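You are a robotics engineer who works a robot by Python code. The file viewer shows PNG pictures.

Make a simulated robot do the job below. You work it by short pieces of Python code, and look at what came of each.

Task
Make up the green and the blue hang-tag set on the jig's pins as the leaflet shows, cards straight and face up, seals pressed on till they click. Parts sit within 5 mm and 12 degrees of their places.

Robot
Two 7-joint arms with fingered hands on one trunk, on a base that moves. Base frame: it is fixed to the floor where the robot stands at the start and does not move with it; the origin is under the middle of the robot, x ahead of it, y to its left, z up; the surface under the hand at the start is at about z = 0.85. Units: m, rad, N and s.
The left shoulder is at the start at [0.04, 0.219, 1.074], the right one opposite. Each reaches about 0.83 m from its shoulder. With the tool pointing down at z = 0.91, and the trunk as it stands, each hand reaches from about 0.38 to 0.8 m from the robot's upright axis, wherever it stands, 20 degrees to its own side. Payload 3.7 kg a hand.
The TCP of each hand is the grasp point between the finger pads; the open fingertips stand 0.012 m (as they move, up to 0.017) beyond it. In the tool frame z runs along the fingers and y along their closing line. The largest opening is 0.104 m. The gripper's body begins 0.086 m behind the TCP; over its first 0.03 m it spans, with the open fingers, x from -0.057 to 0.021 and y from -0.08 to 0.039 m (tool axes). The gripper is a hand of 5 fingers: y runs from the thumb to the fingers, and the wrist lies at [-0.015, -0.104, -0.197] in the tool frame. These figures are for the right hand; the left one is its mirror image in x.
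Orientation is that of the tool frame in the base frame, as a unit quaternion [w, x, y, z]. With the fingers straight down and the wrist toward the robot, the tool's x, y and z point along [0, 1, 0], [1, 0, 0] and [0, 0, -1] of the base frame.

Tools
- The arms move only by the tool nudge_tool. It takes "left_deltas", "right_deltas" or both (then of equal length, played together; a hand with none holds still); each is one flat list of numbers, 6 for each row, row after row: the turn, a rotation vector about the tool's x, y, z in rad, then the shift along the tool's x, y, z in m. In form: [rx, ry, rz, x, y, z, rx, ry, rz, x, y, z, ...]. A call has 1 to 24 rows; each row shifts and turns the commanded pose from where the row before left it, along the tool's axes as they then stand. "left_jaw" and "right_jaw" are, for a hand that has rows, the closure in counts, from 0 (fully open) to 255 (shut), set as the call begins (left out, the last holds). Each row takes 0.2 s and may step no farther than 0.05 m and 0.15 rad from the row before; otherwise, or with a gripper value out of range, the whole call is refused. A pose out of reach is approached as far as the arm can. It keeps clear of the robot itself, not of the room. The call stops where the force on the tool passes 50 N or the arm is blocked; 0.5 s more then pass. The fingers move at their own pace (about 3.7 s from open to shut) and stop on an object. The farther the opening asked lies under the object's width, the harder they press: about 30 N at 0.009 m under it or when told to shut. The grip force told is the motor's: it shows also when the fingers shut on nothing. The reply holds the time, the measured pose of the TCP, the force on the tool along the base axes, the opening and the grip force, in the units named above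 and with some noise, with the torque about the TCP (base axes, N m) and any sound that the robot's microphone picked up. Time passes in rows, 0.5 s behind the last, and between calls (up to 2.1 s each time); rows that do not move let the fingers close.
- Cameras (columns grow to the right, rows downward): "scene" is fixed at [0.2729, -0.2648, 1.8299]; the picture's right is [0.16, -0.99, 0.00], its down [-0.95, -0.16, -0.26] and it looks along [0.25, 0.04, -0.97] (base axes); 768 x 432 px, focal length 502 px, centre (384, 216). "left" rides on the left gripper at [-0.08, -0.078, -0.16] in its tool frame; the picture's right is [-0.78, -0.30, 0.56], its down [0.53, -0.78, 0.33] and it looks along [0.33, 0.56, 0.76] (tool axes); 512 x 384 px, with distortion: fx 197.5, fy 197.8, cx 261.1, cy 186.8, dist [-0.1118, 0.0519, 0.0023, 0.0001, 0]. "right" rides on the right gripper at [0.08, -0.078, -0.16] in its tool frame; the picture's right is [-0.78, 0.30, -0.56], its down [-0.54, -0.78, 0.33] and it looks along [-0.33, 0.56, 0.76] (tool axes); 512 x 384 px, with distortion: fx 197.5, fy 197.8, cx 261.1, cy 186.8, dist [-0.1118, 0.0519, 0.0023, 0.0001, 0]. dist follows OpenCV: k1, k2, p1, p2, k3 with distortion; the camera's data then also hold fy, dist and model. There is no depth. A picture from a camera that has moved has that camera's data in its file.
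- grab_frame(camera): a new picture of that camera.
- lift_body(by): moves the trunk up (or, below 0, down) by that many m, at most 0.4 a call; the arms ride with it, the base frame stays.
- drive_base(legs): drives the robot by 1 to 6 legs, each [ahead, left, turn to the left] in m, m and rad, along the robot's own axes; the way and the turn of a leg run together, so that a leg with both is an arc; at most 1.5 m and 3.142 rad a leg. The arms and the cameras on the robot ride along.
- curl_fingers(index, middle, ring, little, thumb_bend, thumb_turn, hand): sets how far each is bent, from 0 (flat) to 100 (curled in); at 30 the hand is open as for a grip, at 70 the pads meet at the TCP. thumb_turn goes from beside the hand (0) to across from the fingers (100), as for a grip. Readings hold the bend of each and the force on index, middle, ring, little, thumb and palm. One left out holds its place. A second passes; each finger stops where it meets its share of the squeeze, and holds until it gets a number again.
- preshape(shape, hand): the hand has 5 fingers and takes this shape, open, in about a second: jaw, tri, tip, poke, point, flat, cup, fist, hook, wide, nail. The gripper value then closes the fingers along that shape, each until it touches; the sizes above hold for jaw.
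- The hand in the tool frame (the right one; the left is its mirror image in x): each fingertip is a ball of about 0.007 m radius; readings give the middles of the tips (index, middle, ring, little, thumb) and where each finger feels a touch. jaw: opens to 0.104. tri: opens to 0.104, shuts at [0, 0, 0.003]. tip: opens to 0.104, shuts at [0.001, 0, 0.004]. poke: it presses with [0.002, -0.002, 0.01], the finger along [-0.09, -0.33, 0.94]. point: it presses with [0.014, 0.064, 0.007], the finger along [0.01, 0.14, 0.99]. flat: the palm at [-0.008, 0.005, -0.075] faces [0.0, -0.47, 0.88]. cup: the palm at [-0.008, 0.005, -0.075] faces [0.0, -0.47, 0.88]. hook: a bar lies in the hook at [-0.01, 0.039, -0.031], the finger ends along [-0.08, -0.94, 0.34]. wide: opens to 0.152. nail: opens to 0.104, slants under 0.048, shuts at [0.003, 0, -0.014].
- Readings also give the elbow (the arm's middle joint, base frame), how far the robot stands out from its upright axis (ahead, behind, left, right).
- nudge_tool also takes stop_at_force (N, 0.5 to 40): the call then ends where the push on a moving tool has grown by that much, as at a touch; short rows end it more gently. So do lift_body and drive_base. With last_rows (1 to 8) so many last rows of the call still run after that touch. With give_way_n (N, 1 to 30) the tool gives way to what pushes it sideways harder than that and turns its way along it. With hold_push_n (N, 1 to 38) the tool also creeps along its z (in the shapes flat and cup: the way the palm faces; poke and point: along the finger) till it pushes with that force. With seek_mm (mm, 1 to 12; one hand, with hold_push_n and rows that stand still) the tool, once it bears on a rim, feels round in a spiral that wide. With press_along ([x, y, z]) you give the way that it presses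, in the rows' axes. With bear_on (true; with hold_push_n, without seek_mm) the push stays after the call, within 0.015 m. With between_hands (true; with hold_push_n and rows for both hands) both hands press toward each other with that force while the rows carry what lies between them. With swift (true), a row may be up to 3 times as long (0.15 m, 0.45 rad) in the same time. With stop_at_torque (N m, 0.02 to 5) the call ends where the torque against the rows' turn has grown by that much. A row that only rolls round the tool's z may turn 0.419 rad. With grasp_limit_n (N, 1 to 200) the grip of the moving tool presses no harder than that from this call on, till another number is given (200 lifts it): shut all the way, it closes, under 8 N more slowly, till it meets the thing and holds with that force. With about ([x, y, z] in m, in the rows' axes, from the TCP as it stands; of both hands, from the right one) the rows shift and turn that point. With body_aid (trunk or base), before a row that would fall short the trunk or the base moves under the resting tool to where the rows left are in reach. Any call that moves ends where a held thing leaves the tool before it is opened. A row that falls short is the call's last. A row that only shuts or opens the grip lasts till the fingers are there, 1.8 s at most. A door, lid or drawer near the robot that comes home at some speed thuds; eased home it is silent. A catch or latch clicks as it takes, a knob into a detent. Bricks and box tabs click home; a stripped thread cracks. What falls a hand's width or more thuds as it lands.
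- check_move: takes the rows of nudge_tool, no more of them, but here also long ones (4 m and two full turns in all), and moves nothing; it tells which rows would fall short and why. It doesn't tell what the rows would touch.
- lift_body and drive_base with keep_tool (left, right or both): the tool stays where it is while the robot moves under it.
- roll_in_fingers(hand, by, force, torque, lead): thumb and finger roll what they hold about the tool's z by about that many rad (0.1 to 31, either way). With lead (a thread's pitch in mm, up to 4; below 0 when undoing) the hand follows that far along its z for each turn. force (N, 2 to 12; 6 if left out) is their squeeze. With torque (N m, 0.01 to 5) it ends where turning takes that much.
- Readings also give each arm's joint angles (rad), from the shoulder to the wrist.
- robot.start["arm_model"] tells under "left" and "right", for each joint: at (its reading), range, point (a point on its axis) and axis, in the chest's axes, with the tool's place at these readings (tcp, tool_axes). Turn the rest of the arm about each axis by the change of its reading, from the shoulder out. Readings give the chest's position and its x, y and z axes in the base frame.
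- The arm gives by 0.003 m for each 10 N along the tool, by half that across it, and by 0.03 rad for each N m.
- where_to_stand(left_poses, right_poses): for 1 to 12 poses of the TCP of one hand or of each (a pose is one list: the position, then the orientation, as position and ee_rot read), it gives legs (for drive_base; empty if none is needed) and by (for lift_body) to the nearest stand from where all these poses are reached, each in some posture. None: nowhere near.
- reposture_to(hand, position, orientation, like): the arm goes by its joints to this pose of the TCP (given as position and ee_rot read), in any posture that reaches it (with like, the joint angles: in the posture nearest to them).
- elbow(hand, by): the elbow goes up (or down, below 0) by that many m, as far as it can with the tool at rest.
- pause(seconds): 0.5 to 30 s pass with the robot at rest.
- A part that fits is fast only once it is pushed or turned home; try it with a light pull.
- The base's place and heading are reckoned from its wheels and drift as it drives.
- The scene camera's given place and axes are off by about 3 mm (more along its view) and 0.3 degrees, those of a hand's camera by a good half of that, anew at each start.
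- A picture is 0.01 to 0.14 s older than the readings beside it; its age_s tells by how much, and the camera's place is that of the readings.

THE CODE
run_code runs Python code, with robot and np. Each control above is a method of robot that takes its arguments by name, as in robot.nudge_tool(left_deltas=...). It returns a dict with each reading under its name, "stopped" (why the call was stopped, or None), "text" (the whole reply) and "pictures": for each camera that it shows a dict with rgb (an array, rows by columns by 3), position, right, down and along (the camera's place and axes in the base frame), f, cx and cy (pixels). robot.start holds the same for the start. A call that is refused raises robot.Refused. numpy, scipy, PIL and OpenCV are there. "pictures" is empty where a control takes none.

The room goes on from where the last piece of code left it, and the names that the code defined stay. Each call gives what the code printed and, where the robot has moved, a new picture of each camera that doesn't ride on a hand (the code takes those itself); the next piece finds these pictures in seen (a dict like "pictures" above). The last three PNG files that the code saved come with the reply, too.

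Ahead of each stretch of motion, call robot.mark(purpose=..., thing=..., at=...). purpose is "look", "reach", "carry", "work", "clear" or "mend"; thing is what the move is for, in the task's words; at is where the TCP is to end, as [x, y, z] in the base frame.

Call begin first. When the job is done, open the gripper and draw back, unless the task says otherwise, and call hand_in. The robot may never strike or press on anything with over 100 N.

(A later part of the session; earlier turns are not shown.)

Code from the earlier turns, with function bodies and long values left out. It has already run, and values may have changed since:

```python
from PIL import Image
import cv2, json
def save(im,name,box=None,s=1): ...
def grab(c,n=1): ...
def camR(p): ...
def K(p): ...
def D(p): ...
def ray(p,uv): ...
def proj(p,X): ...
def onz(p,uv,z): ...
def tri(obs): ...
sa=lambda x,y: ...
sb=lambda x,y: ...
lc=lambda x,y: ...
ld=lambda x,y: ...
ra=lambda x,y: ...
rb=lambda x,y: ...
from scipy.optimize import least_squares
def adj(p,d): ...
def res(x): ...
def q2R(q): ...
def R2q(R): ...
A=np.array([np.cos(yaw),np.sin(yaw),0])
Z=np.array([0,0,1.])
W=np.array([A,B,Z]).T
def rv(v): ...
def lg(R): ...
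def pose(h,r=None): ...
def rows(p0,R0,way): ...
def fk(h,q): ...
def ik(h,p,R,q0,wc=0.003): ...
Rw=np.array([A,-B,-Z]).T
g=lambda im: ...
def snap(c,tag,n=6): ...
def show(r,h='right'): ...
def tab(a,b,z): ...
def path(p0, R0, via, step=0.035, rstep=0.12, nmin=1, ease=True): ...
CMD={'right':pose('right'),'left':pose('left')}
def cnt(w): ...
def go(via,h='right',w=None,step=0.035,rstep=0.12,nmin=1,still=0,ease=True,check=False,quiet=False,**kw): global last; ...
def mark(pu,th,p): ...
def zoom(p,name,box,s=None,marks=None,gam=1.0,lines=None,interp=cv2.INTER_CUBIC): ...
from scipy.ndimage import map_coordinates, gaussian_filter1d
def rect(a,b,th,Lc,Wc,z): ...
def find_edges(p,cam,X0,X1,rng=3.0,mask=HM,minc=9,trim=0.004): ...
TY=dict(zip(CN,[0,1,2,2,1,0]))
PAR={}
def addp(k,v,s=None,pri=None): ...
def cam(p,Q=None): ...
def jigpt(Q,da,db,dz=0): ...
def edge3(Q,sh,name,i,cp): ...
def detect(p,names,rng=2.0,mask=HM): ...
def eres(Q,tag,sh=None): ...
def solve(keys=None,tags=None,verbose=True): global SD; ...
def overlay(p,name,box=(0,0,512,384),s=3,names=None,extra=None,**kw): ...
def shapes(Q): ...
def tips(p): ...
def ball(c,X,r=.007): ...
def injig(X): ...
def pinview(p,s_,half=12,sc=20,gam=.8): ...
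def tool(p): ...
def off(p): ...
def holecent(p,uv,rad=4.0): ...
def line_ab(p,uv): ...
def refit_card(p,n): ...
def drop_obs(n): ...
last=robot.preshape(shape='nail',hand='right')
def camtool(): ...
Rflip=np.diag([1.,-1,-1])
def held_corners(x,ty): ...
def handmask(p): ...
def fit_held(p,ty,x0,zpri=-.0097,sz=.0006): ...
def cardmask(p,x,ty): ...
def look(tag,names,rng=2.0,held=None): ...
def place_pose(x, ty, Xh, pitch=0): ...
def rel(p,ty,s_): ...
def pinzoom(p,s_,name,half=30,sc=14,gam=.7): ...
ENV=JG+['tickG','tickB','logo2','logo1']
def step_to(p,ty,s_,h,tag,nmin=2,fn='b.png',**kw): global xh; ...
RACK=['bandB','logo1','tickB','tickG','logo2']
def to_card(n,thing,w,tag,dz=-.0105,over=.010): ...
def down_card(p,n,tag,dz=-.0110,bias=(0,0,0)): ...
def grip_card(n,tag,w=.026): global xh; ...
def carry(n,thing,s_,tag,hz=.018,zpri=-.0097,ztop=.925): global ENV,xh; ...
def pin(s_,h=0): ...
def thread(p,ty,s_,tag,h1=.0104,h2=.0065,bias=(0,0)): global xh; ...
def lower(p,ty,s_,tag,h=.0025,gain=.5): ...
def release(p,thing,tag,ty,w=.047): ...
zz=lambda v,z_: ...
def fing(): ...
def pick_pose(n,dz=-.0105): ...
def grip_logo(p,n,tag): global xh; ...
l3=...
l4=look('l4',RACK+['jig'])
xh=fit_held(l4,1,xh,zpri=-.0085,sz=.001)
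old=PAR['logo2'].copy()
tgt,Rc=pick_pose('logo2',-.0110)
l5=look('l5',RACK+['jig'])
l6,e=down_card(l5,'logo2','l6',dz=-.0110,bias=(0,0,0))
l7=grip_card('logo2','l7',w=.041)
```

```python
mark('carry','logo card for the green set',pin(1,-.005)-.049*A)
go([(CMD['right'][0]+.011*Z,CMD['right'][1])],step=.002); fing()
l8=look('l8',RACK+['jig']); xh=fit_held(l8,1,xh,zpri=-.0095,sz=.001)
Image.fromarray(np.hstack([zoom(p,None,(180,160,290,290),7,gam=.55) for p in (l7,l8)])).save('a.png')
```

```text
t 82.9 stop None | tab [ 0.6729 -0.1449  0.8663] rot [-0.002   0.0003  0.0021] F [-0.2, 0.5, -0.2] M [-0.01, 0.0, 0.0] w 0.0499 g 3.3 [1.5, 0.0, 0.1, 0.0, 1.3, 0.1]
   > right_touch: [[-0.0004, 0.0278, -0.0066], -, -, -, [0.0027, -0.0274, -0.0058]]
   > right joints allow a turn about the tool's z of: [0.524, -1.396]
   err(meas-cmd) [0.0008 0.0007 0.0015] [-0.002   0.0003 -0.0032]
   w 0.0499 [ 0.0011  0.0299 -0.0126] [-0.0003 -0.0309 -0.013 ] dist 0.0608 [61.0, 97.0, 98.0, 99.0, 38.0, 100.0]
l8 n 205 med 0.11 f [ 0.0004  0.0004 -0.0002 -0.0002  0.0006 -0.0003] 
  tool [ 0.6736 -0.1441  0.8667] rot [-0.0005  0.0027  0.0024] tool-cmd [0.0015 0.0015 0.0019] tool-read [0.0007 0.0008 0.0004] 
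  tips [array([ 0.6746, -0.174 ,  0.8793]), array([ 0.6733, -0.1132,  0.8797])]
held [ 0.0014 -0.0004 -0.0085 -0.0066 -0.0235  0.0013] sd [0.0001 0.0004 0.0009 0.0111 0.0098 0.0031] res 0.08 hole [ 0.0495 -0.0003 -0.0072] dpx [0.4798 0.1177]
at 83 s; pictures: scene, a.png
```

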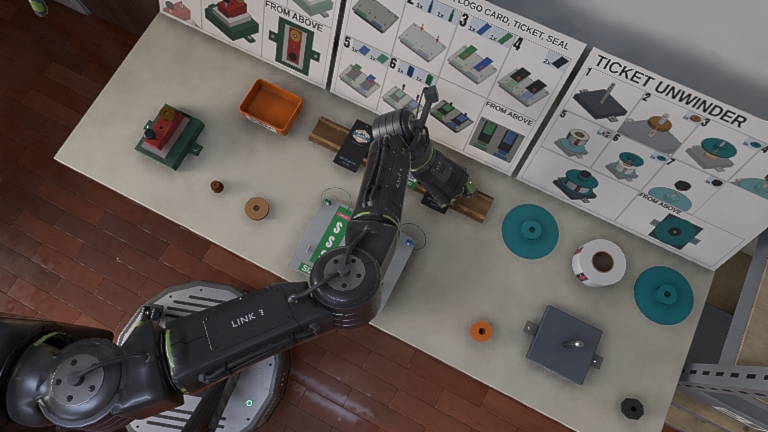

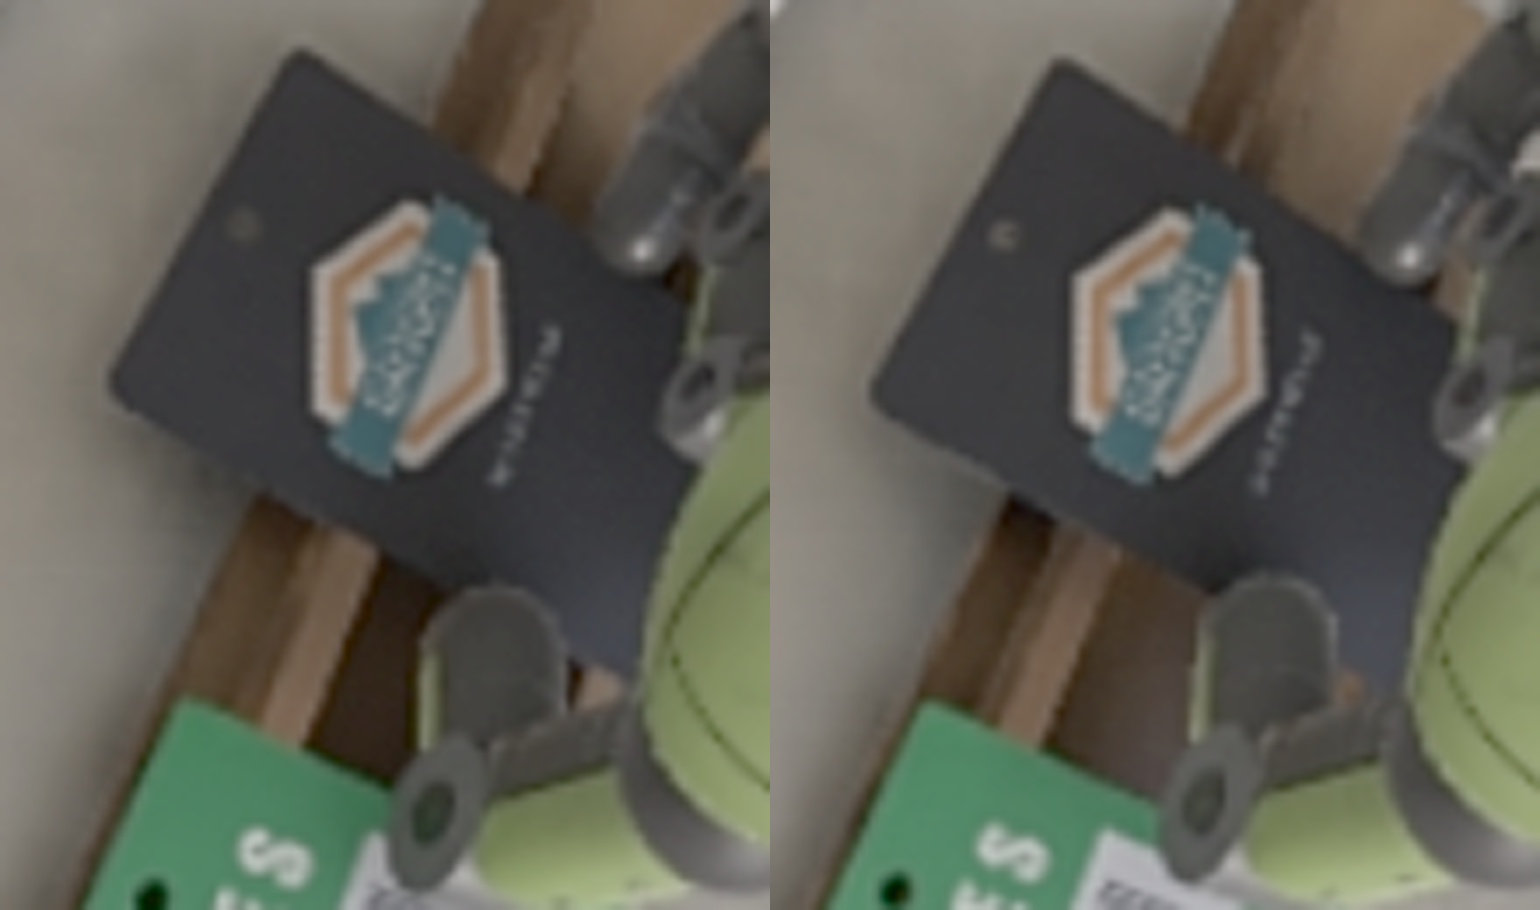

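```python
go([(CMD['right'][0]+.003*Z,CMD['right'][1])],nmin=3,grasp_limit_n=4.5); fing()
l9=look('l9',RACK+['jig']); xh=fit_held(l9,1,xh,zpri=-.008,sz=.0007)
Image.fromarray(np.hstack([zoom(p,None,(180,160,290,290),7,gam=.55) for p in (l8,l9)])).save('a.png')
```

```text
t 84.0 stop None | tab [ 0.6732 -0.1448  0.8692] rot [-0.002   0.0003  0.0021] F [-0.8, 0.3, 1.4] M [0.04, -0.01, 0.03] w 0.0456 g 3.9 [8.9, 0.0, 0.0, 0.0, 8.4, 0.1]
   > right_touch: [[-0.0009, 0.0273, -0.0083], -, -, -, [0.0035, -0.0268, -0.0084]]
   > right joints allow a turn about the tool's z of: [0.524, -1.396]
   err(meas-cmd) [0.0011 0.0008 0.0014] [-0.002   0.0003 -0.0032]
   w 0.0456 [ 0.0017  0.0308 -0.0134] [ 0.0009 -0.0298 -0.0132] dist 0.0606 [60.0, 99.0, 100.0, 100.0, 41.0, 100.0]
l9 n 204 med 0.12 f [-0.0005 -0.0003  0.0004  0.0004  0.0001  0.0002] 
  tool [ 0.6737 -0.1441  0.8701] rot [-0.0025  0.0038  0.0013] tool-cmd [0.0016 0.0014 0.0023] tool-read [0.0005 0.0007 0.0009] 
  tips [array([ 0.6753, -0.1749,  0.8836]), array([ 0.6746, -0.1143,  0.8833])]
held [ 0.0016  0.001  -0.0082 -0.0246  0.0478  0.0228] sd [0.0001 0.0003 0.0006 0.0086 0.0088 0.003 ] res 0.09 hole [ 0.0496  0.002  -0.0103] dpx [ 0.1132 -0.0653]
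at 84 s; pictures: scene, a.png
```

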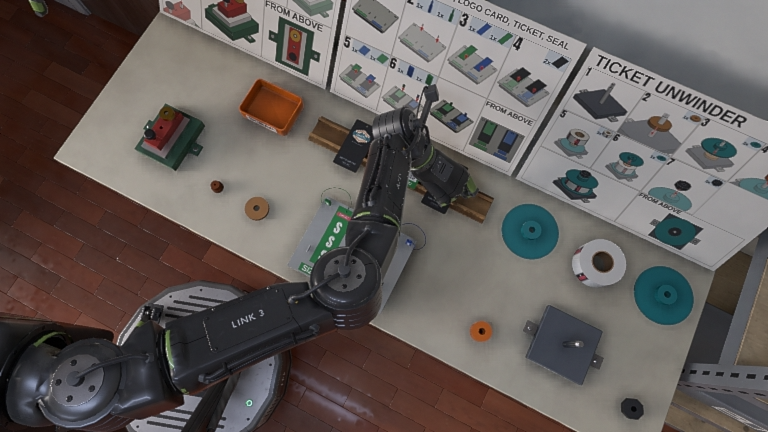

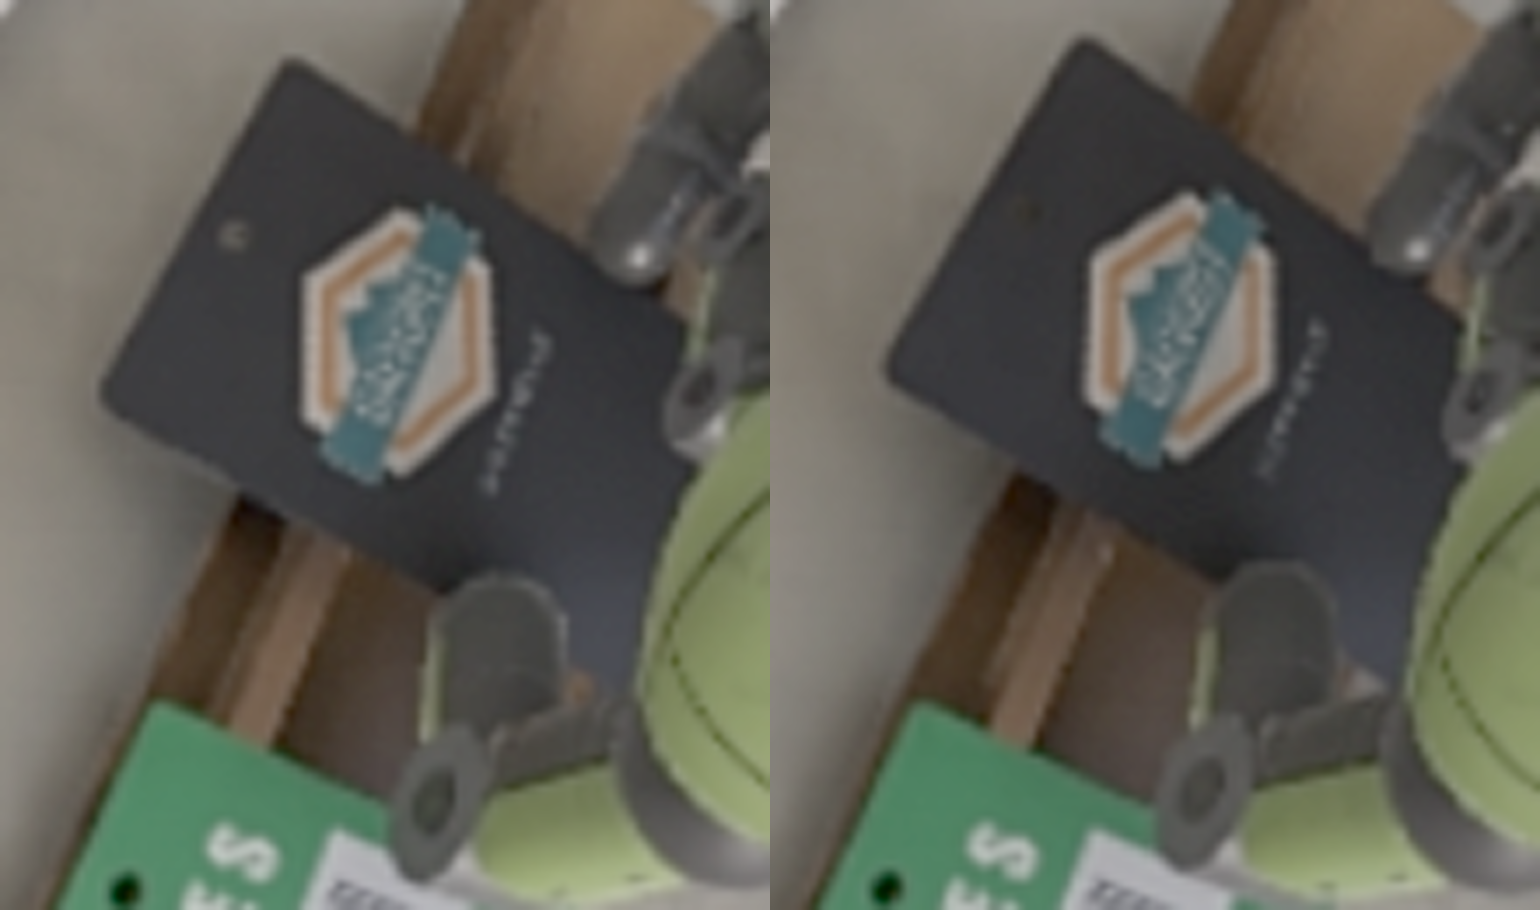

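```python
import inspect
HW=[.6]
def fit_held(p,ty,x0,zpri=-.0102,sz=.0005):
    ct=camtool(); x=np.array(x0,float); M=handmask(p)
    for rng in (4,2.5,1.5):
        cs=held_corners(x,ty); E=[]
        for i in (0,1,3,2):
            e=find_edges(p,ct,cs[i],cs[(i+1)%4],rng,M,minc=5)
            if len(e)>2: E.append((i,e))
        hu=holecent(p,proj(ct,cs[4])[0],3.6) if rng<4 else None
        def f(x,raw=False):
            cs=held_corners(x,ty); out=[]
            for i,e in E:
                X=cs[i]+e[:,:1]*(cs[(i+1)%4]-cs[i])+(np.array([0,0,.0005]) if i in(0,3) else 0)
                out.append(((proj(ct,X)-e[:,1:3])*e[:,3:5]).sum(1))
            r=np.concatenate(out)
            if raw: return r
            r=np.sign(r)*np.sqrt(np.log1p((r/(.3*rng))**2))*.3*rng/.3
            return np.r_[r,(x[2]-zpri)/sz,x[3]/.02,x[4]/.05,(proj(ct,cs[4])[0]-hu)/HW[0] if hu is not None else []]
        s=least_squares(f,x,x_scale=[.001]*3+[.02]*3); x=s.x
    h=held_corners(x,ty)[4]
    print('held',x,'n',[(i,len(e)) for i,e in E],'res',np.round(np.median(np.abs(f(x,True))),2),'hole',h,'dpx',proj(ct,h)[0]-hu)
    p['held']=x;p['hu']=hu
    return x
def carry(n,thing,s_,tag,hz=.018,zpri=-.0102,ztop=.925,pitch=0,back=.010):
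    global xh,ENV,ZP
    ZP=zpri
    ty=TY[n]; x0=np.array(xh); x0[3]=0; x0[4]=pitch
    pp,Rp=place_pose(x0,ty,pin(s_,hz)-back*A,pitch); pp=pp-tab(0,.0008,0)
    mark('carry',thing,place_pose(x0,ty,pin(s_,.003),pitch)[0])
    p_=CMD['right'][0]; d=(pp-p_)*np.array([1,1,0]); z=lambda v,zz:np.array([v[0],v[1],zz])
    via=[(p_+.012*Z,CMD['right'][1]),(z(p_+.08*d,ztop-.018),CMD['right'][1]),(z(p_+.4*d,ztop),Rw),(z(p_+.9*d,pp[2]+.02),Rp),(pp,Rp)]
    go(via,step=.026); print(last['right_joint angles'])
    if last['stopped']: return None
    ENV=['jig']+RACK
    q=look(tag,ENV,held=(xh,ty)); xh=fit_held(q,ty,xh,zpri=zpri); rel(q,ty,s_)
    overlay(q,'a.png',(120,120,330,310),6,names=ENV,extra=[proj(camtool(),np.array(held_corners(xh,ty))[[0,1,2,3,0]])],gam=.7); pinzoom(q,s_,'b.png'); return q
def step_to(p,ty,s_,h,tag,nmin=3,bias=(0,0),**kw):
    global xh
    d=rel(p,ty,s_); dv=np.array([*bias,h])-d
    via=[(CMD['right'][0]+W@dv,CMD['right'][1])]
    if np.hypot(*dv[:2])>.003: via=[(CMD['right'][0]+W@(dv*[.95,.95,.3]),CMD['right'][1])]+via
    go(via,step=.006,nmin=nmin,**kw)
    q=look(tag,ENV,held=(xh,ty)); xh=fit_held(q,ty,xh,zpri=ZP); rel(q,ty,s_); pinzoom(q,s_,'b.png'); return q
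xh=fit_held(l9,1,xh,zpri=-.0096)
l10=carry('logo2','logo card for the green set',1,'l10',zpri=-.0096,pitch=.03)
```

```text
held [ 0.0018  0.0003 -0.0097 -0.0054  0.0442  0.0254] n [(0, 38), (1, 19), (3, 22)] res 0.08 hole [ 0.0498  0.0015 -0.0117] dpx [ 0.2473 -0.1541]
t 87.5 stop None | tab [0.4763 0.0037 0.8906] rot [-0.0006 -0.0303 -0.0242] F [-0.2, -0.1, 0.6] M [-0.03, 0.01, -0.01] w 0.0446 g 4.5 [9.3, 0.1, 0.0, 0.0, 8.2, 0.1]
   > right_touch: [[-0.0008, 0.0274, -0.0079], -, -, -, [0.0045, -0.0276, -0.0076]]
   > right joints allow a turn about the tool's z of: [0.349, -2.094]
   err(meas-cmd) [-0.0006  0.0005  0.0003] [-0.001  -0.0003 -0.0015]
[1.367, 1.279, -1.717, 2.11, 1.096, -1.911, 2.7]
l10 n 409 med 0.09 f [ 0.0005 -0.0004 -0.0002  0.      0.0001  0.0003] 
  tool [0.4778 0.0046 0.8913] rot [-0.     -0.0268 -0.0248] tool-cmd [0.0009 0.0015 0.001 ] tool-read [0.0015 0.001  0.0007] 
  tips [array([ 0.48  , -0.0253,  0.9048]), array([0.4784, 0.0358, 0.9053])]
held [ 0.0018 -0.0005 -0.0096  0.008   0.0425  0.0145] n [(0, 38), (1, 22), (3, 24)] res 0.08 hole [ 0.0499  0.0002 -0.0114] dpx [0.1169 0.0958]
hole-pin [-0.0091  0.0021  0.0197] card rot [ 0.0083 -0.0155  0.0102]
a.png [120, 120, 330, 310] 6
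b.png [np.int64(171), np.int64(159), np.int64(231), np.int64(219)] 14 [[199.7921 190.6908]
 [201.6673 189.0005]
 [203.6295 187.2339]
 [205.6845 185.3857]]
at 87 s; pictures: scene, a.png, b.png
```

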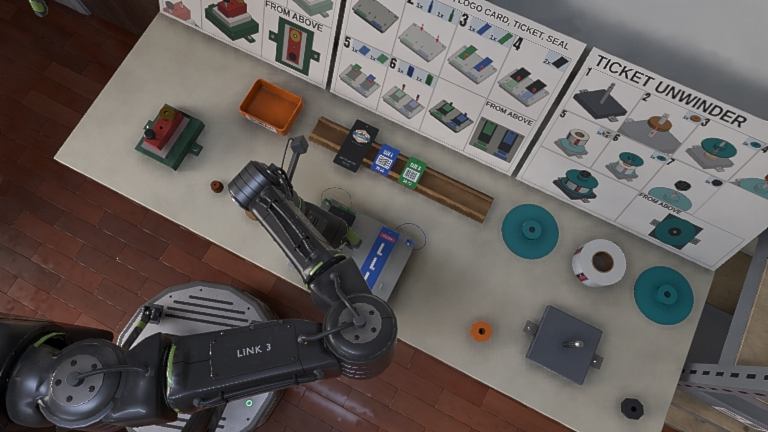

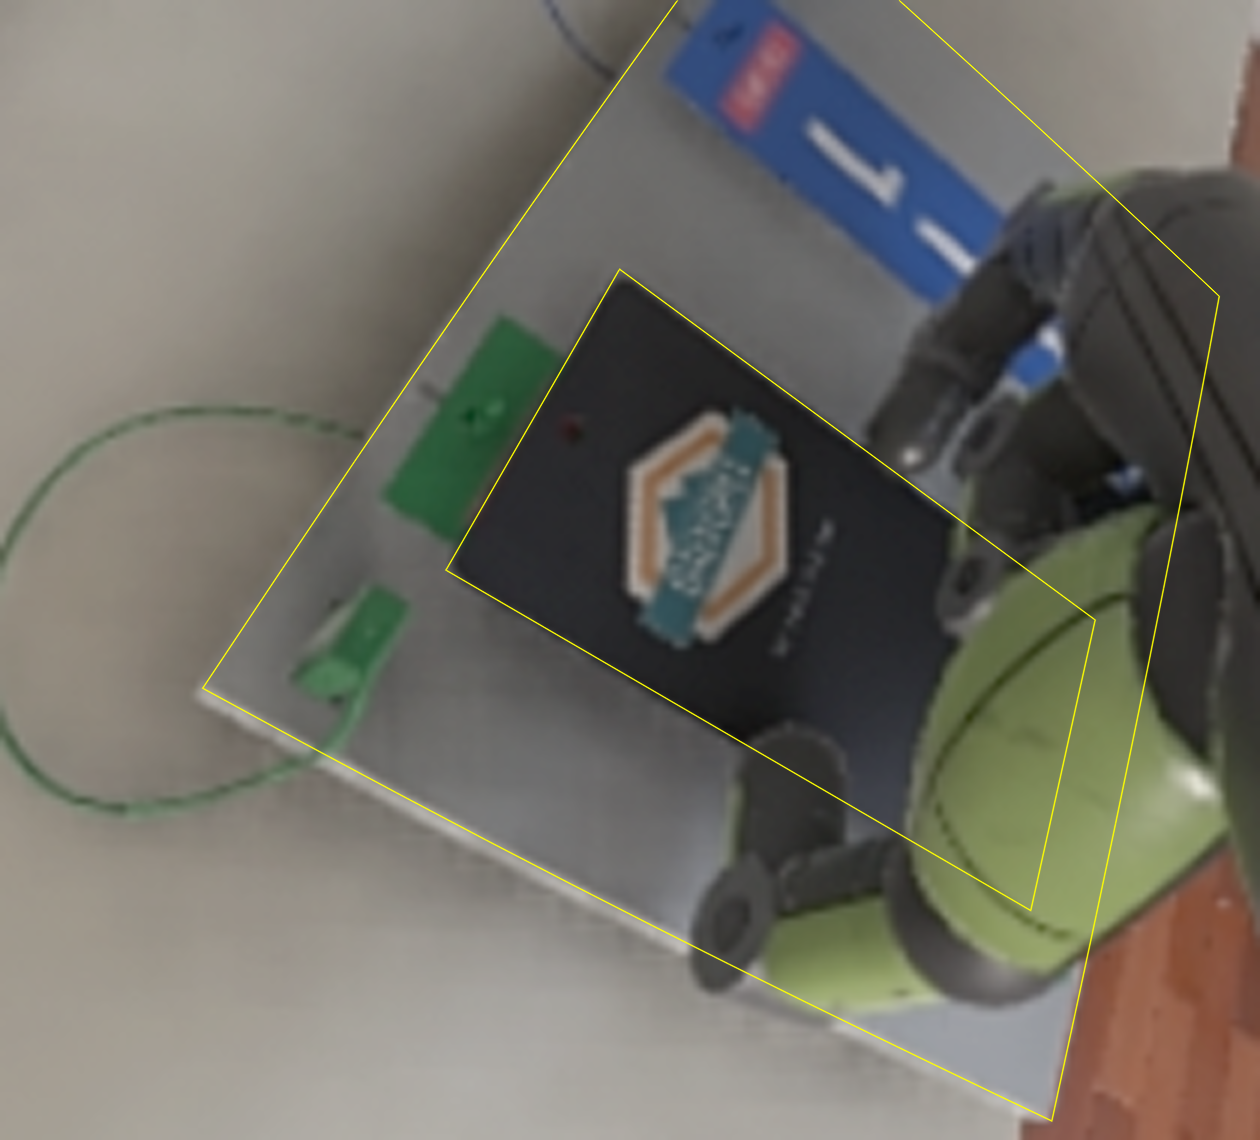

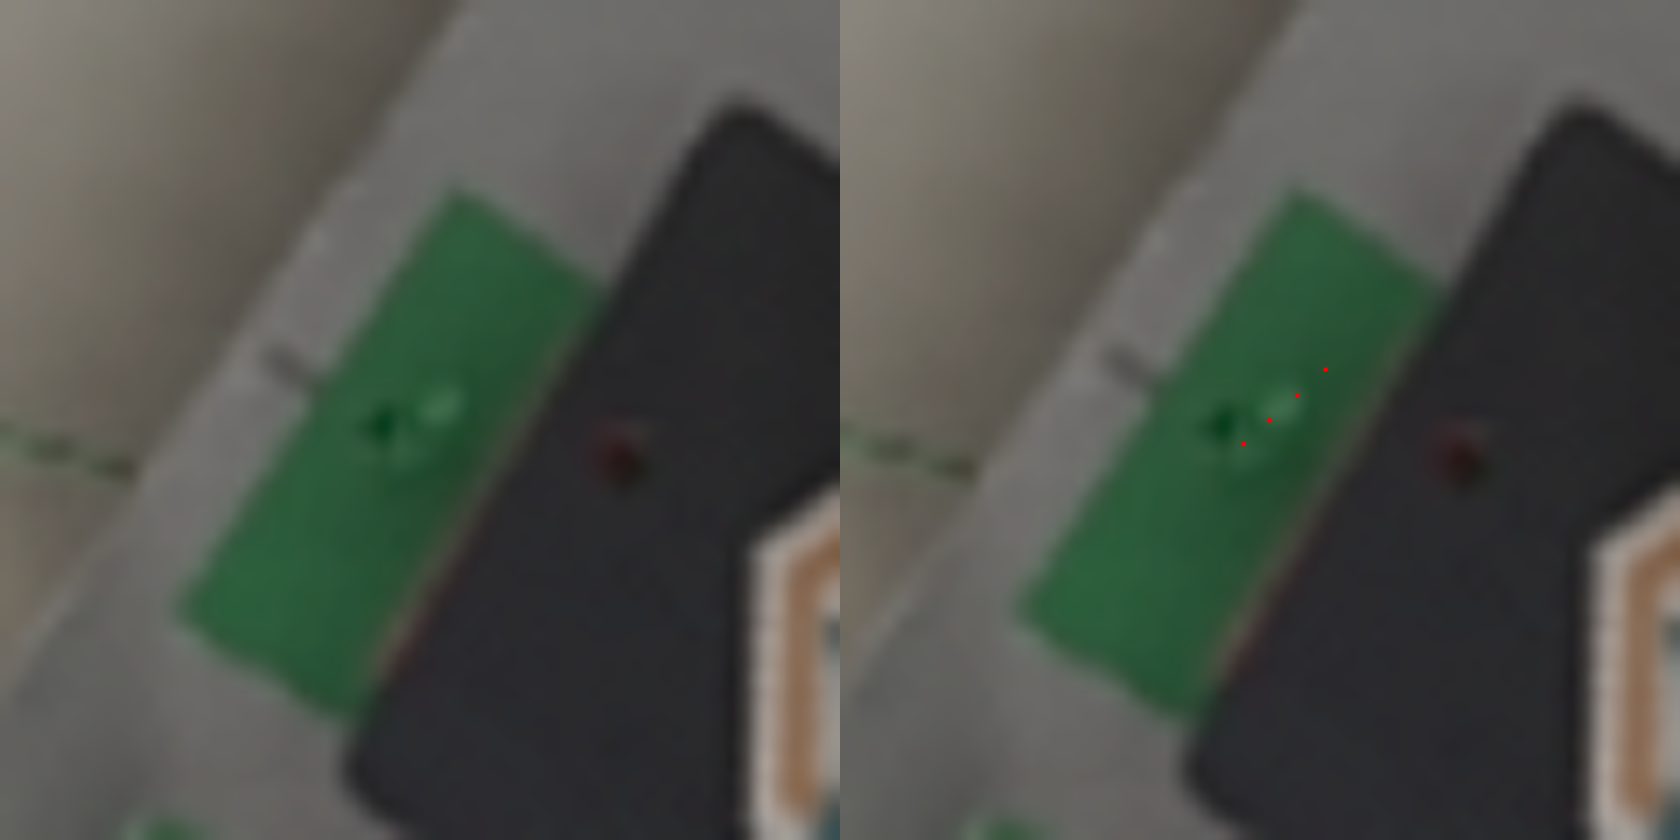

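```python
def step_to(p,ty,s_,h,tag,nmin=3,bias=(0,0),fixyaw=True,**kw):
    global xh
    d=rel(p,ty,s_); dv=np.array([*bias,h])-d
    t,R=tool(p); yw=lg(W.T@R@rv(p['held'][3:])@Rflip)[2]-PAR['jig'][2]
    Rn=CMD['right'][1]; sh_=np.zeros(3)
    if fixyaw and abs(yw)>.008:
        Rz=rv(-yw*Z); arm=R@held_corners(p['held'],ty)[4]; sh_=arm-Rz@arm; Rn=Rz@Rn
    via=[(CMD['right'][0]+W@dv+sh_,Rn)]
    if np.hypot(*dv[:2])>.003: via=[(CMD['right'][0]+W@(dv*[.95,.95,.3])+sh_,Rn)]+via
    go(via,step=.006,nmin=nmin,**kw)
    q=look(tag,ENV,held=(xh,ty)); xh=fit_held(q,ty,xh,zpri=ZP); rel(q,ty,s_); pinzoom(q,s_,'b.png'); return q
l11=step_to(l10,1,1,.0125,'l11')
```

```text
hole-pin [-0.0091  0.0021  0.0197] card rot [ 0.0083 -0.0155  0.0102]
t 88.7 stop None | tab [0.4861 0.0022 0.8839] rot [ 0.001  -0.0325 -0.0101] F [0.2, 0.5, -0.4] M [0.02, -0.02, 0.0] w 0.0446 g 4.5 [9.2, 0.1, 0.1, 0.1, 8.4, 0.1]
   > right_touch: [[-0.0009, 0.0276, -0.0081], -, -, -, [0.004, -0.0263, -0.0073]]
   > right joints allow a turn about the tool's z of: [0.349, -1.92]
   err(meas-cmd) [0.0001 0.0004 0.0008] [ 0.0005 -0.0025 -0.0004]
l11 n 423 med 0.09 f [ 0.0005 -0.0002 -0.0003  0.0003  0.     -0.0003] 
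  tool [0.4871 0.0023 0.8847] rot [ 0.0022 -0.0304 -0.0108] tool-cmd [0.0011 0.0006 0.0016] tool-read [0.001  0.0001 0.0008] 
  tips [array([ 0.489 , -0.0277,  0.8981]), array([0.4882, 0.0334, 0.8987])]
held [ 0.0026 -0.0009 -0.0098 -0.0263 -0.0584  0.0723] n [(0, 34), (1, 22), (3, 26)] res 0.17 hole [ 0.0505  0.0026 -0.0068] dpx [-1.2052 -1.3405]
hole-pin [ 0.0008 -0.0034  0.0082] card rot [-0.0255  0.0887 -0.061 ]
b.png [np.int64(181), np.int64(165), np.int64(241), np.int64(225)] 14 [[209.5674 196.8488]
 [211.724  195.2773]
 [213.9823 193.6328]
 [216.3496 191.9105]]
at 89 s; pictures: scene, b.png
```

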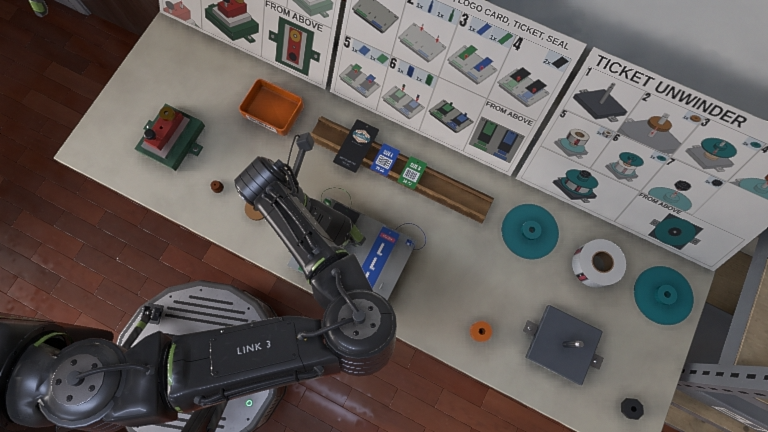

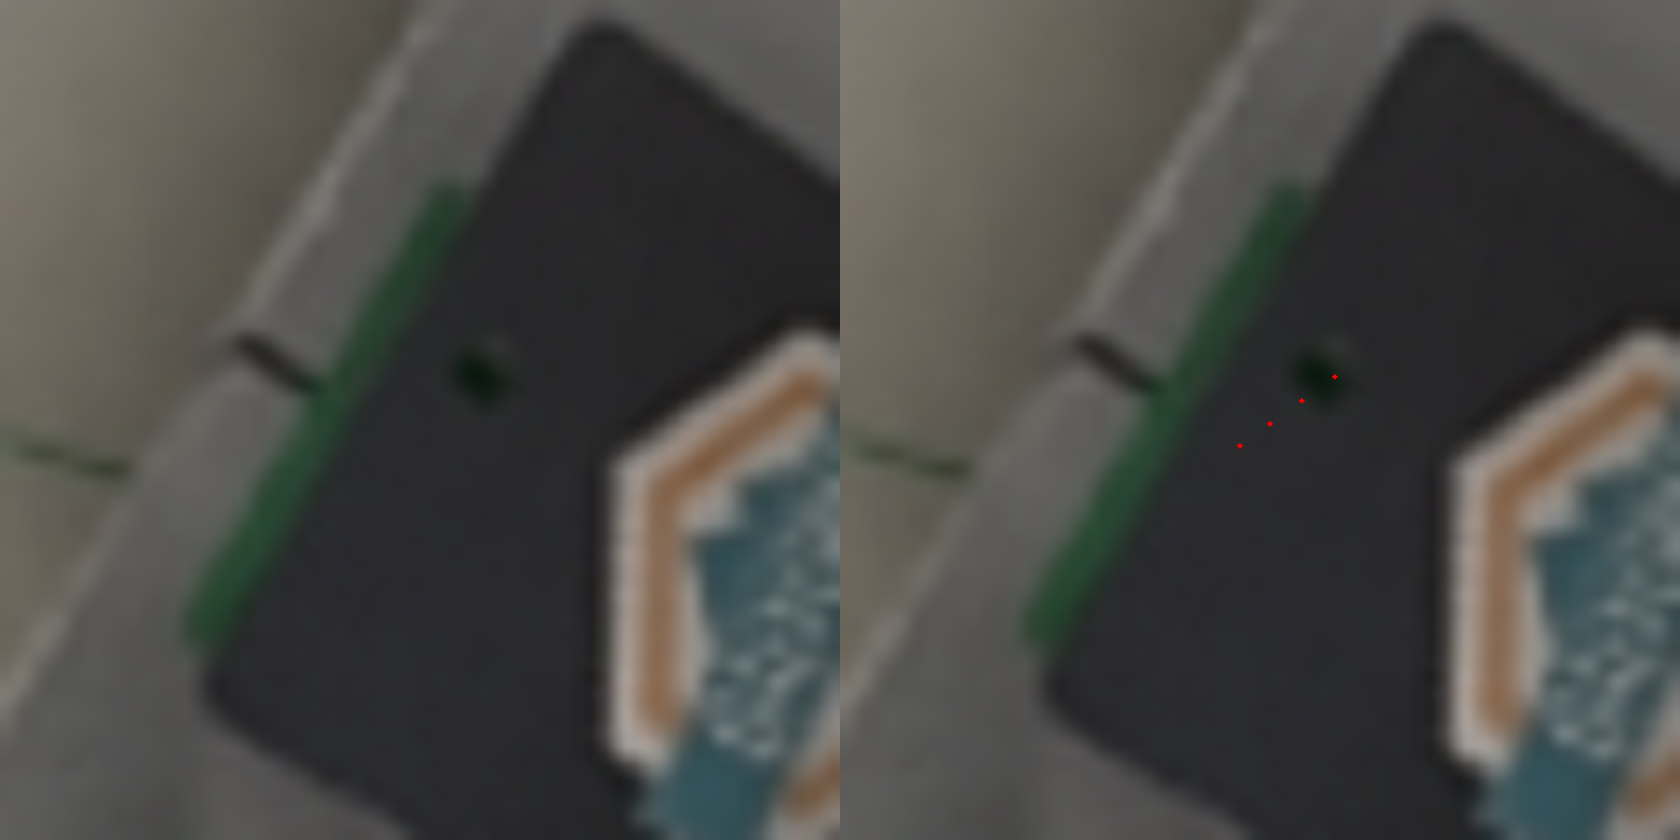

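```python
def track(p,ref,ty):
    # photometric pose change of the held card between two hand pictures
    ct=camtool(); x0=np.array(ref['held']); Lc,Wc=PAR['dim%d'%ty]
    g=np.array([(a,b,0) for a in np.arange(-Lc/2+.003,Lc/2-.009,.0008) for b in np.arange(-Wc/2+.003,Wc/2-.003,.0008)])
    uvf=lambda x:proj(ct,x[:3]+g@(rv(x[3:])@Rflip).T)
    u0=uvf(x0); ok=handmask(p)[u0[:,1].astype(int),u0[:,0].astype(int)]==0; g=g[ok]; u0=u0[ok]
    def pre(q):
        y=np.log(q['rgb'].astype(np.float32).mean(2)+10); return cv2.GaussianBlur(y,(0,0),.8)-cv2.GaussianBlur(y,(0,0),2.5)
    I0,I1=pre(ref),pre(p); sm=lambda I,u:map_coordinates(I,[u[:,1]-.5,u[:,0]-.5],order=1,output=float)
    t0=sm(I0,u0)
    s=least_squares(lambda d:np.r_[(sm(I1,uvf(x0+d*SC))-t0)/.05,d],np.zeros(6),loss='soft_l1',jac='3-point',diff_step=None)
    x=x0+s.x*SC; print('track d',s.x*SC,'max px',np.abs(uvf(x)-u0).max().round(2))
    p['held']=x; p['hu']=proj(ct,held_corners(x,ty)[4])[0]; return x
SC=np.array([.0005,.0005,.0003,.01,.03,.02])
xh=track(l11,l10,1); REF=l10; rel(l11,1,1); print(l11['hu'],holecent(l11,l11['hu'],3.6))
def step_to(p,ty,s_,h,tag,nmin=3,bias=(0,0),fixyaw=True,**kw):
    global xh,REF
    REF=p
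    d=rel(p,ty,s_); dv=np.array([*bias,h])-d
    t,R=tool(p); yw=lg(W.T@R@rv(p['held'][3:])@Rflip)[2]-PAR['jig'][2]
    Rn=CMD['right'][1]; sh_=np.zeros(3)
    if fixyaw and abs(yw)>.008:
        Rz=rv(-yw*Z); arm=R@held_corners(p['held'],ty)[4]; sh_=arm-Rz@arm; Rn=Rz@Rn
    via=[(CMD['right'][0]+W@dv+sh_,Rn)]
    if np.hypot(*dv[:2])>.003: via=[(CMD['right'][0]+W@(dv*[.95,.95,.3])+sh_,Rn)]+via
    go(via,step=.006,nmin=nmin,**kw)
    q=look(tag,ENV,held=(xh,ty)); xh=track(q,REF,ty); rel(q,ty,s_); pinzoom(q,s_,'b.png'); return q
def thread(p,ty,s_,tag,h1=.0104,h2=.0065,bias=(0,0)):
    d=rel(p,ty,s_); p1=CMD['right'][0]+W@(np.array([*bias,min(h1,d[2]-.0003)])-d); p2=CMD['right'][0]+W@(np.array([*bias,h2])-d)
    go([(p1,CMD['right'][1]),(p2,CMD['right'][1])],step=.0018,ease=False)
    q=look(tag,ENV,held=(xh,ty)); track(q,REF,ty); rel(q,ty,s_); pinzoom(q,s_,'b.png')
    Image.fromarray(np.hstack([zoom(x,None,(180,160,290,290),7,gam=.7) for x in (p,q)])).save('a.png')
    return q
def lower(p,ty,s_,tag,h=.0025,gain=.5):
    d=rel(p,ty,s_)
    go([(CMD['right'][0]+W@np.array([-gain*d[0],-gain*d[1],h-d[2]]),CMD['right'][1])],step=.002,stop_at_force=2.5)
    q=look(tag,ENV,held=(xh,ty)); track(q,REF,ty); d=rel(q,ty,s_); pinzoom(q,s_,'b.png'); return q,d
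```

```text
track d [ 0.     -0.     -0.     -0.0012  0.0017  0.0004] max px 0.06
hole-pin [ 0.0003 -0.001   0.0129] card rot [ 0.009  -0.0137 -0.0042]
[215.5874 191.5577] [215.2998 191.9468]
at 89 s; pictures: none, as the robot has not moved
```

```python
l12=thread(l11,1,1,'l12',h1=.0108,h2=.007,bias=(.0002,-.0002))
```

```text
hole-pin [ 0.0003 -0.001   0.0129] card rot [ 0.009  -0.0137 -0.0042]
t 89.8 stop None | tab [0.486  0.0022 0.8785] rot [ 0.001  -0.0325 -0.0101] F [0.6, 0.5, 0.6] M [-0.02, 0.02, 0.04] w 0.0446 g 4.1 [9.3, 0.0, 0.0, 0.0, 8.3, 0.0]
   > right_touch: [[-0.0001, 0.0274, -0.0079], -, -, -, [0.0039, -0.027, -0.007]]
   > right joints allow a turn about the tool's z of: [0.349, -1.92]
   err(meas-cmd) [ 0.     -0.0003  0.0013] [ 0.0005 -0.0025 -0.0004]
l12 n 427 med 0.09 f [ 0.      0.0005 -0.0004 -0.0004 -0.0002  0.0005] 
  tool [0.4866 0.003  0.8785] rot [ 0.004  -0.0306 -0.0115] tool-cmd [0.0006 0.0005 0.0014] tool-read [0.0006 0.0008 0.    ] 
  tips [array([ 0.4884, -0.027 ,  0.8919]), array([0.4877, 0.0341, 0.8926])]
track d [ 0.     -0.0001 -0.0001 -0.0004  0.0016  0.0008] max px 0.05
hole-pin [-0.0003 -0.0002  0.0068] card rot [ 0.0116 -0.0134 -0.004 ]
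b.png [np.int64(184), np.int64(162), np.int64(244), np.int64(222)] 14 [[212.1043 193.8795]
 [214.3781 192.205 ]
 [216.7619 190.4508]
 [219.2637 188.6115]]
at 90 s; pictures: scene, b.png, a.png
```

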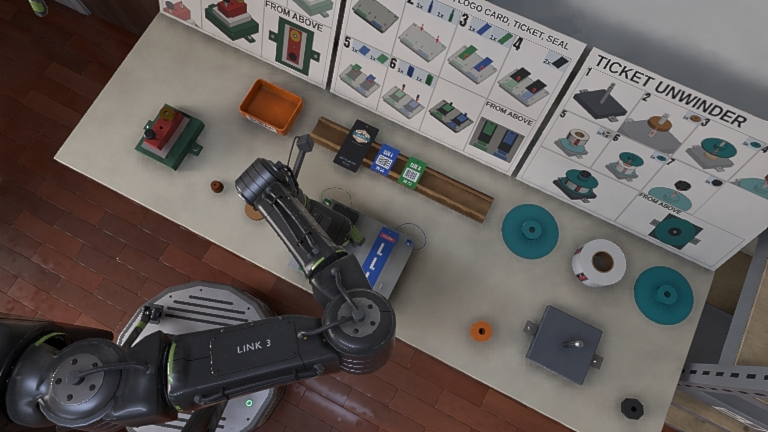

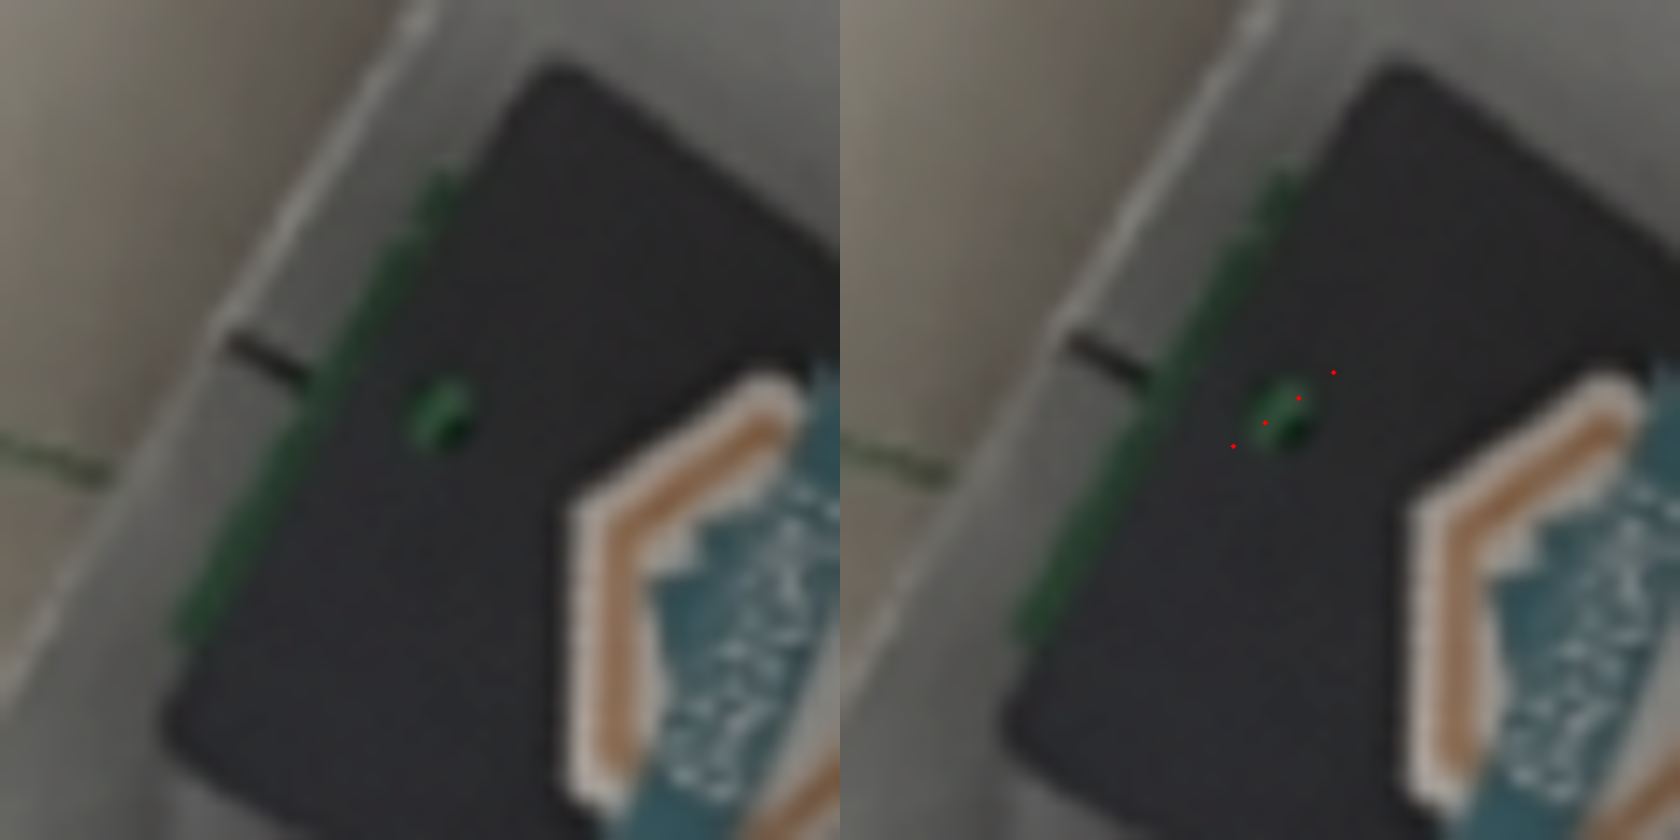

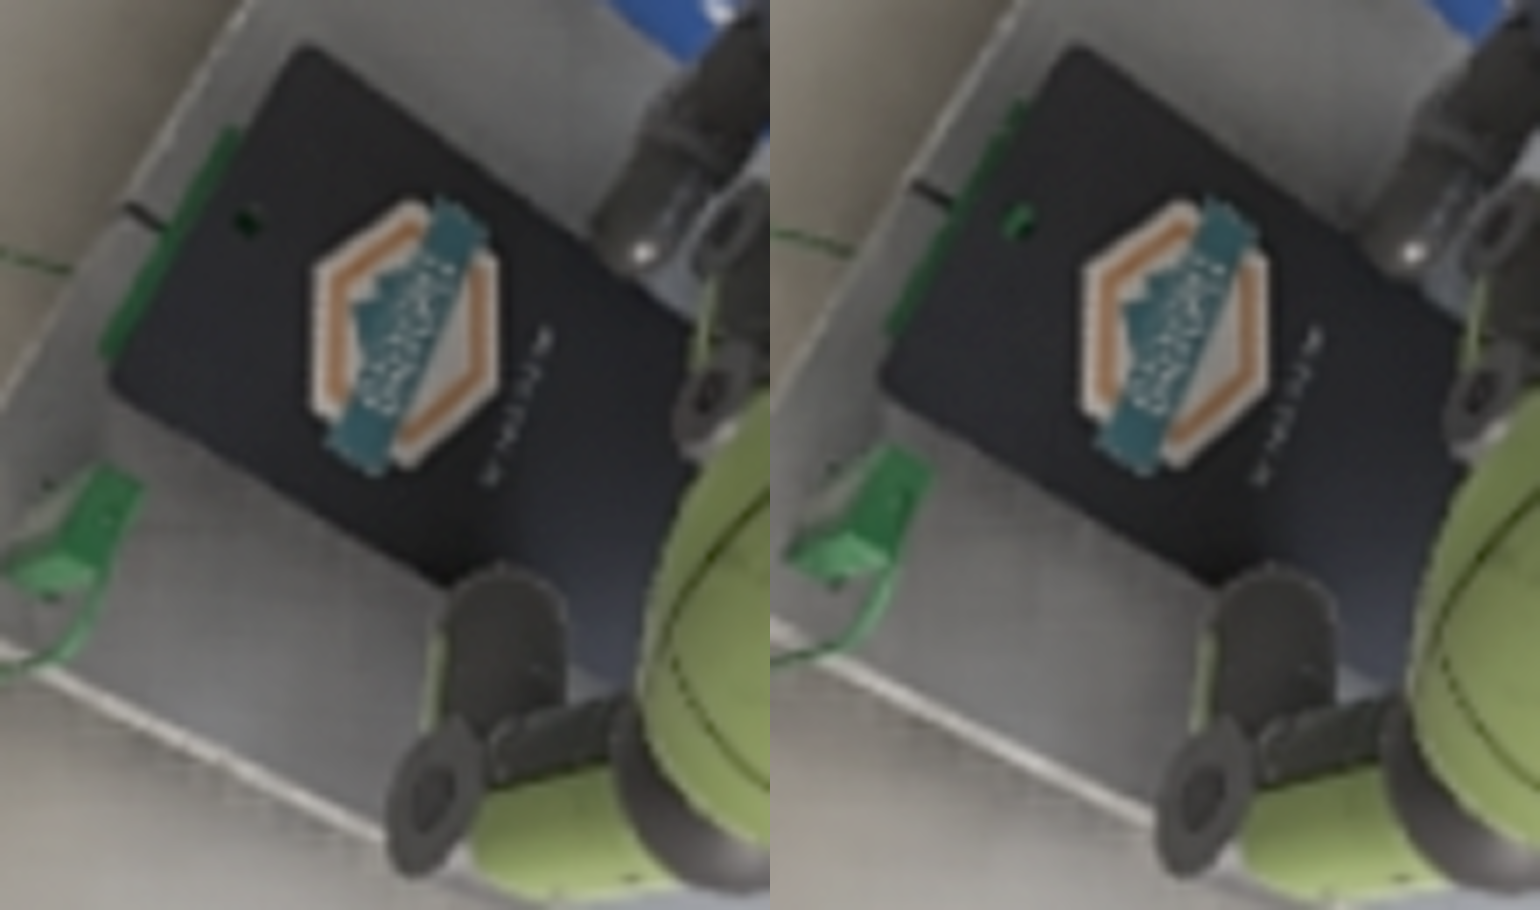

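```python
def release_logo(p,thing,tag):
    mark('clear',thing,CMD['right'][0]+.03*Z)
    go([(CMD['right'][0]+(PAR['zj'][0]-.0018-tool(p)[0][2])*Z,CMD['right'][1])],w=.055,still=2); fing()
    q=look(tag,ENV,held=(xh,1))
    Image.fromarray(np.hstack([zoom(x,None,(180,160,290,290),7,gam=.7) for x in (p,q)])).save('a.png'); return q
l13,d=lower(l12,1,1,'l13',h=.0045)
if d[2]<.006 and not last['stopped']: l14=release_logo(l13,'logo card for the green set','l14'); pinzoom(l14,1,'c.png')
```

```text
hole-pin [-0.0003 -0.0002  0.0068] card rot [ 0.0116 -0.0134 -0.004 ]
t 90.5 stop None | tab [0.4853 0.0029 0.8766] rot [ 0.0013 -0.0306 -0.0101] F [0.7, 0.1, 0.9] M [-0.03, 0.0, 0.03] w 0.0446 g 4.5 [9.3, 0.1, 0.0, 0.0, 8.3, 0.0]
   > right_touch: [[-0.0017, 0.0277, -0.0079], -, -, -, [0.0034, -0.0274, -0.0077]]
   > right joints allow a turn about the tool's z of: [0.349, -1.92]
   err(meas-cmd) [-0.0007  0.0003  0.0017] [ 0.0008 -0.0006 -0.0004]
l13 n 430 med 0.1 f [ 0.0001 -0.0001 -0.0004  0.     -0.      0.0008] 
  tool [0.4872 0.0038 0.8764] rot [ 0.0037 -0.03   -0.0117] tool-cmd [0.0011 0.0012 0.0015] tool-read [ 0.0019  0.0009 -0.0002] 
  tips [array([ 0.4891, -0.0262,  0.8897]), array([0.4883, 0.0348, 0.8905])]
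track d [ 0.     -0.0001 -0.0001 -0.0012  0.0016  0.0003] max px 0.05
hole-pin [0.0004 0.0006 0.0047] card rot [ 0.0106 -0.0141 -0.0032]
b.png [np.int64(186), np.int64(161), np.int64(246), np.int64(221)] 14 [[214.0478 192.8653]
 [216.3809 191.1531]
 [218.8276 189.3591]
 [221.396  187.4777]]
t 92.1 stop None | tab [0.4865 0.003  0.8797] rot [-0.0006 -0.0303 -0.0101] F [0.3, 0.8, 2.4] M [-0.04, 0.0, -0.01] w 0.0551 g 0.1 [1.9, 0.0, 0.1, 0.0, 0.1, 0.0]
   > right_mean force: [-0.1, 0.02, 0.66]
   > right_touch: [[0.0027, 0.0333, 0.0001], -, -, -, -]
   > right joints allow a turn about the tool's z of: [0.349, -1.92]
   err(meas-cmd) [0.0004 0.0004 0.0012] [-0.0012 -0.0003 -0.0004]
   w 0.0551 [ 0.      0.0347 -0.0091] [ 0.0002 -0.0345 -0.01  ] dist 0.0692 [54.0, 93.0, 95.0, 96.0, 38.0, 100.0]
l14 n 270 med 0.12 f [-0.0001 -0.0007 -0.0004  0.0013 -0.      0.0007] 
  tool [0.486  0.0038 0.8802] rot [ 0.0006 -0.0299 -0.01  ] tool-cmd [-0.0001  0.0012  0.0017] tool-read [-0.0005  0.0008  0.0005] 
  tips [array([ 0.4866, -0.0309,  0.8893]), array([0.4861, 0.0383, 0.8902])]
c.png [np.int64(183), np.int64(161), np.int64(243), np.int64(221)] 14 [[211.1298 193.4091]
 [213.3658 191.7206]
 [215.709  189.9527]
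 [218.1669 188.1   ]]
at 92 s; pictures: scene, b.png, a.png, c.png
```

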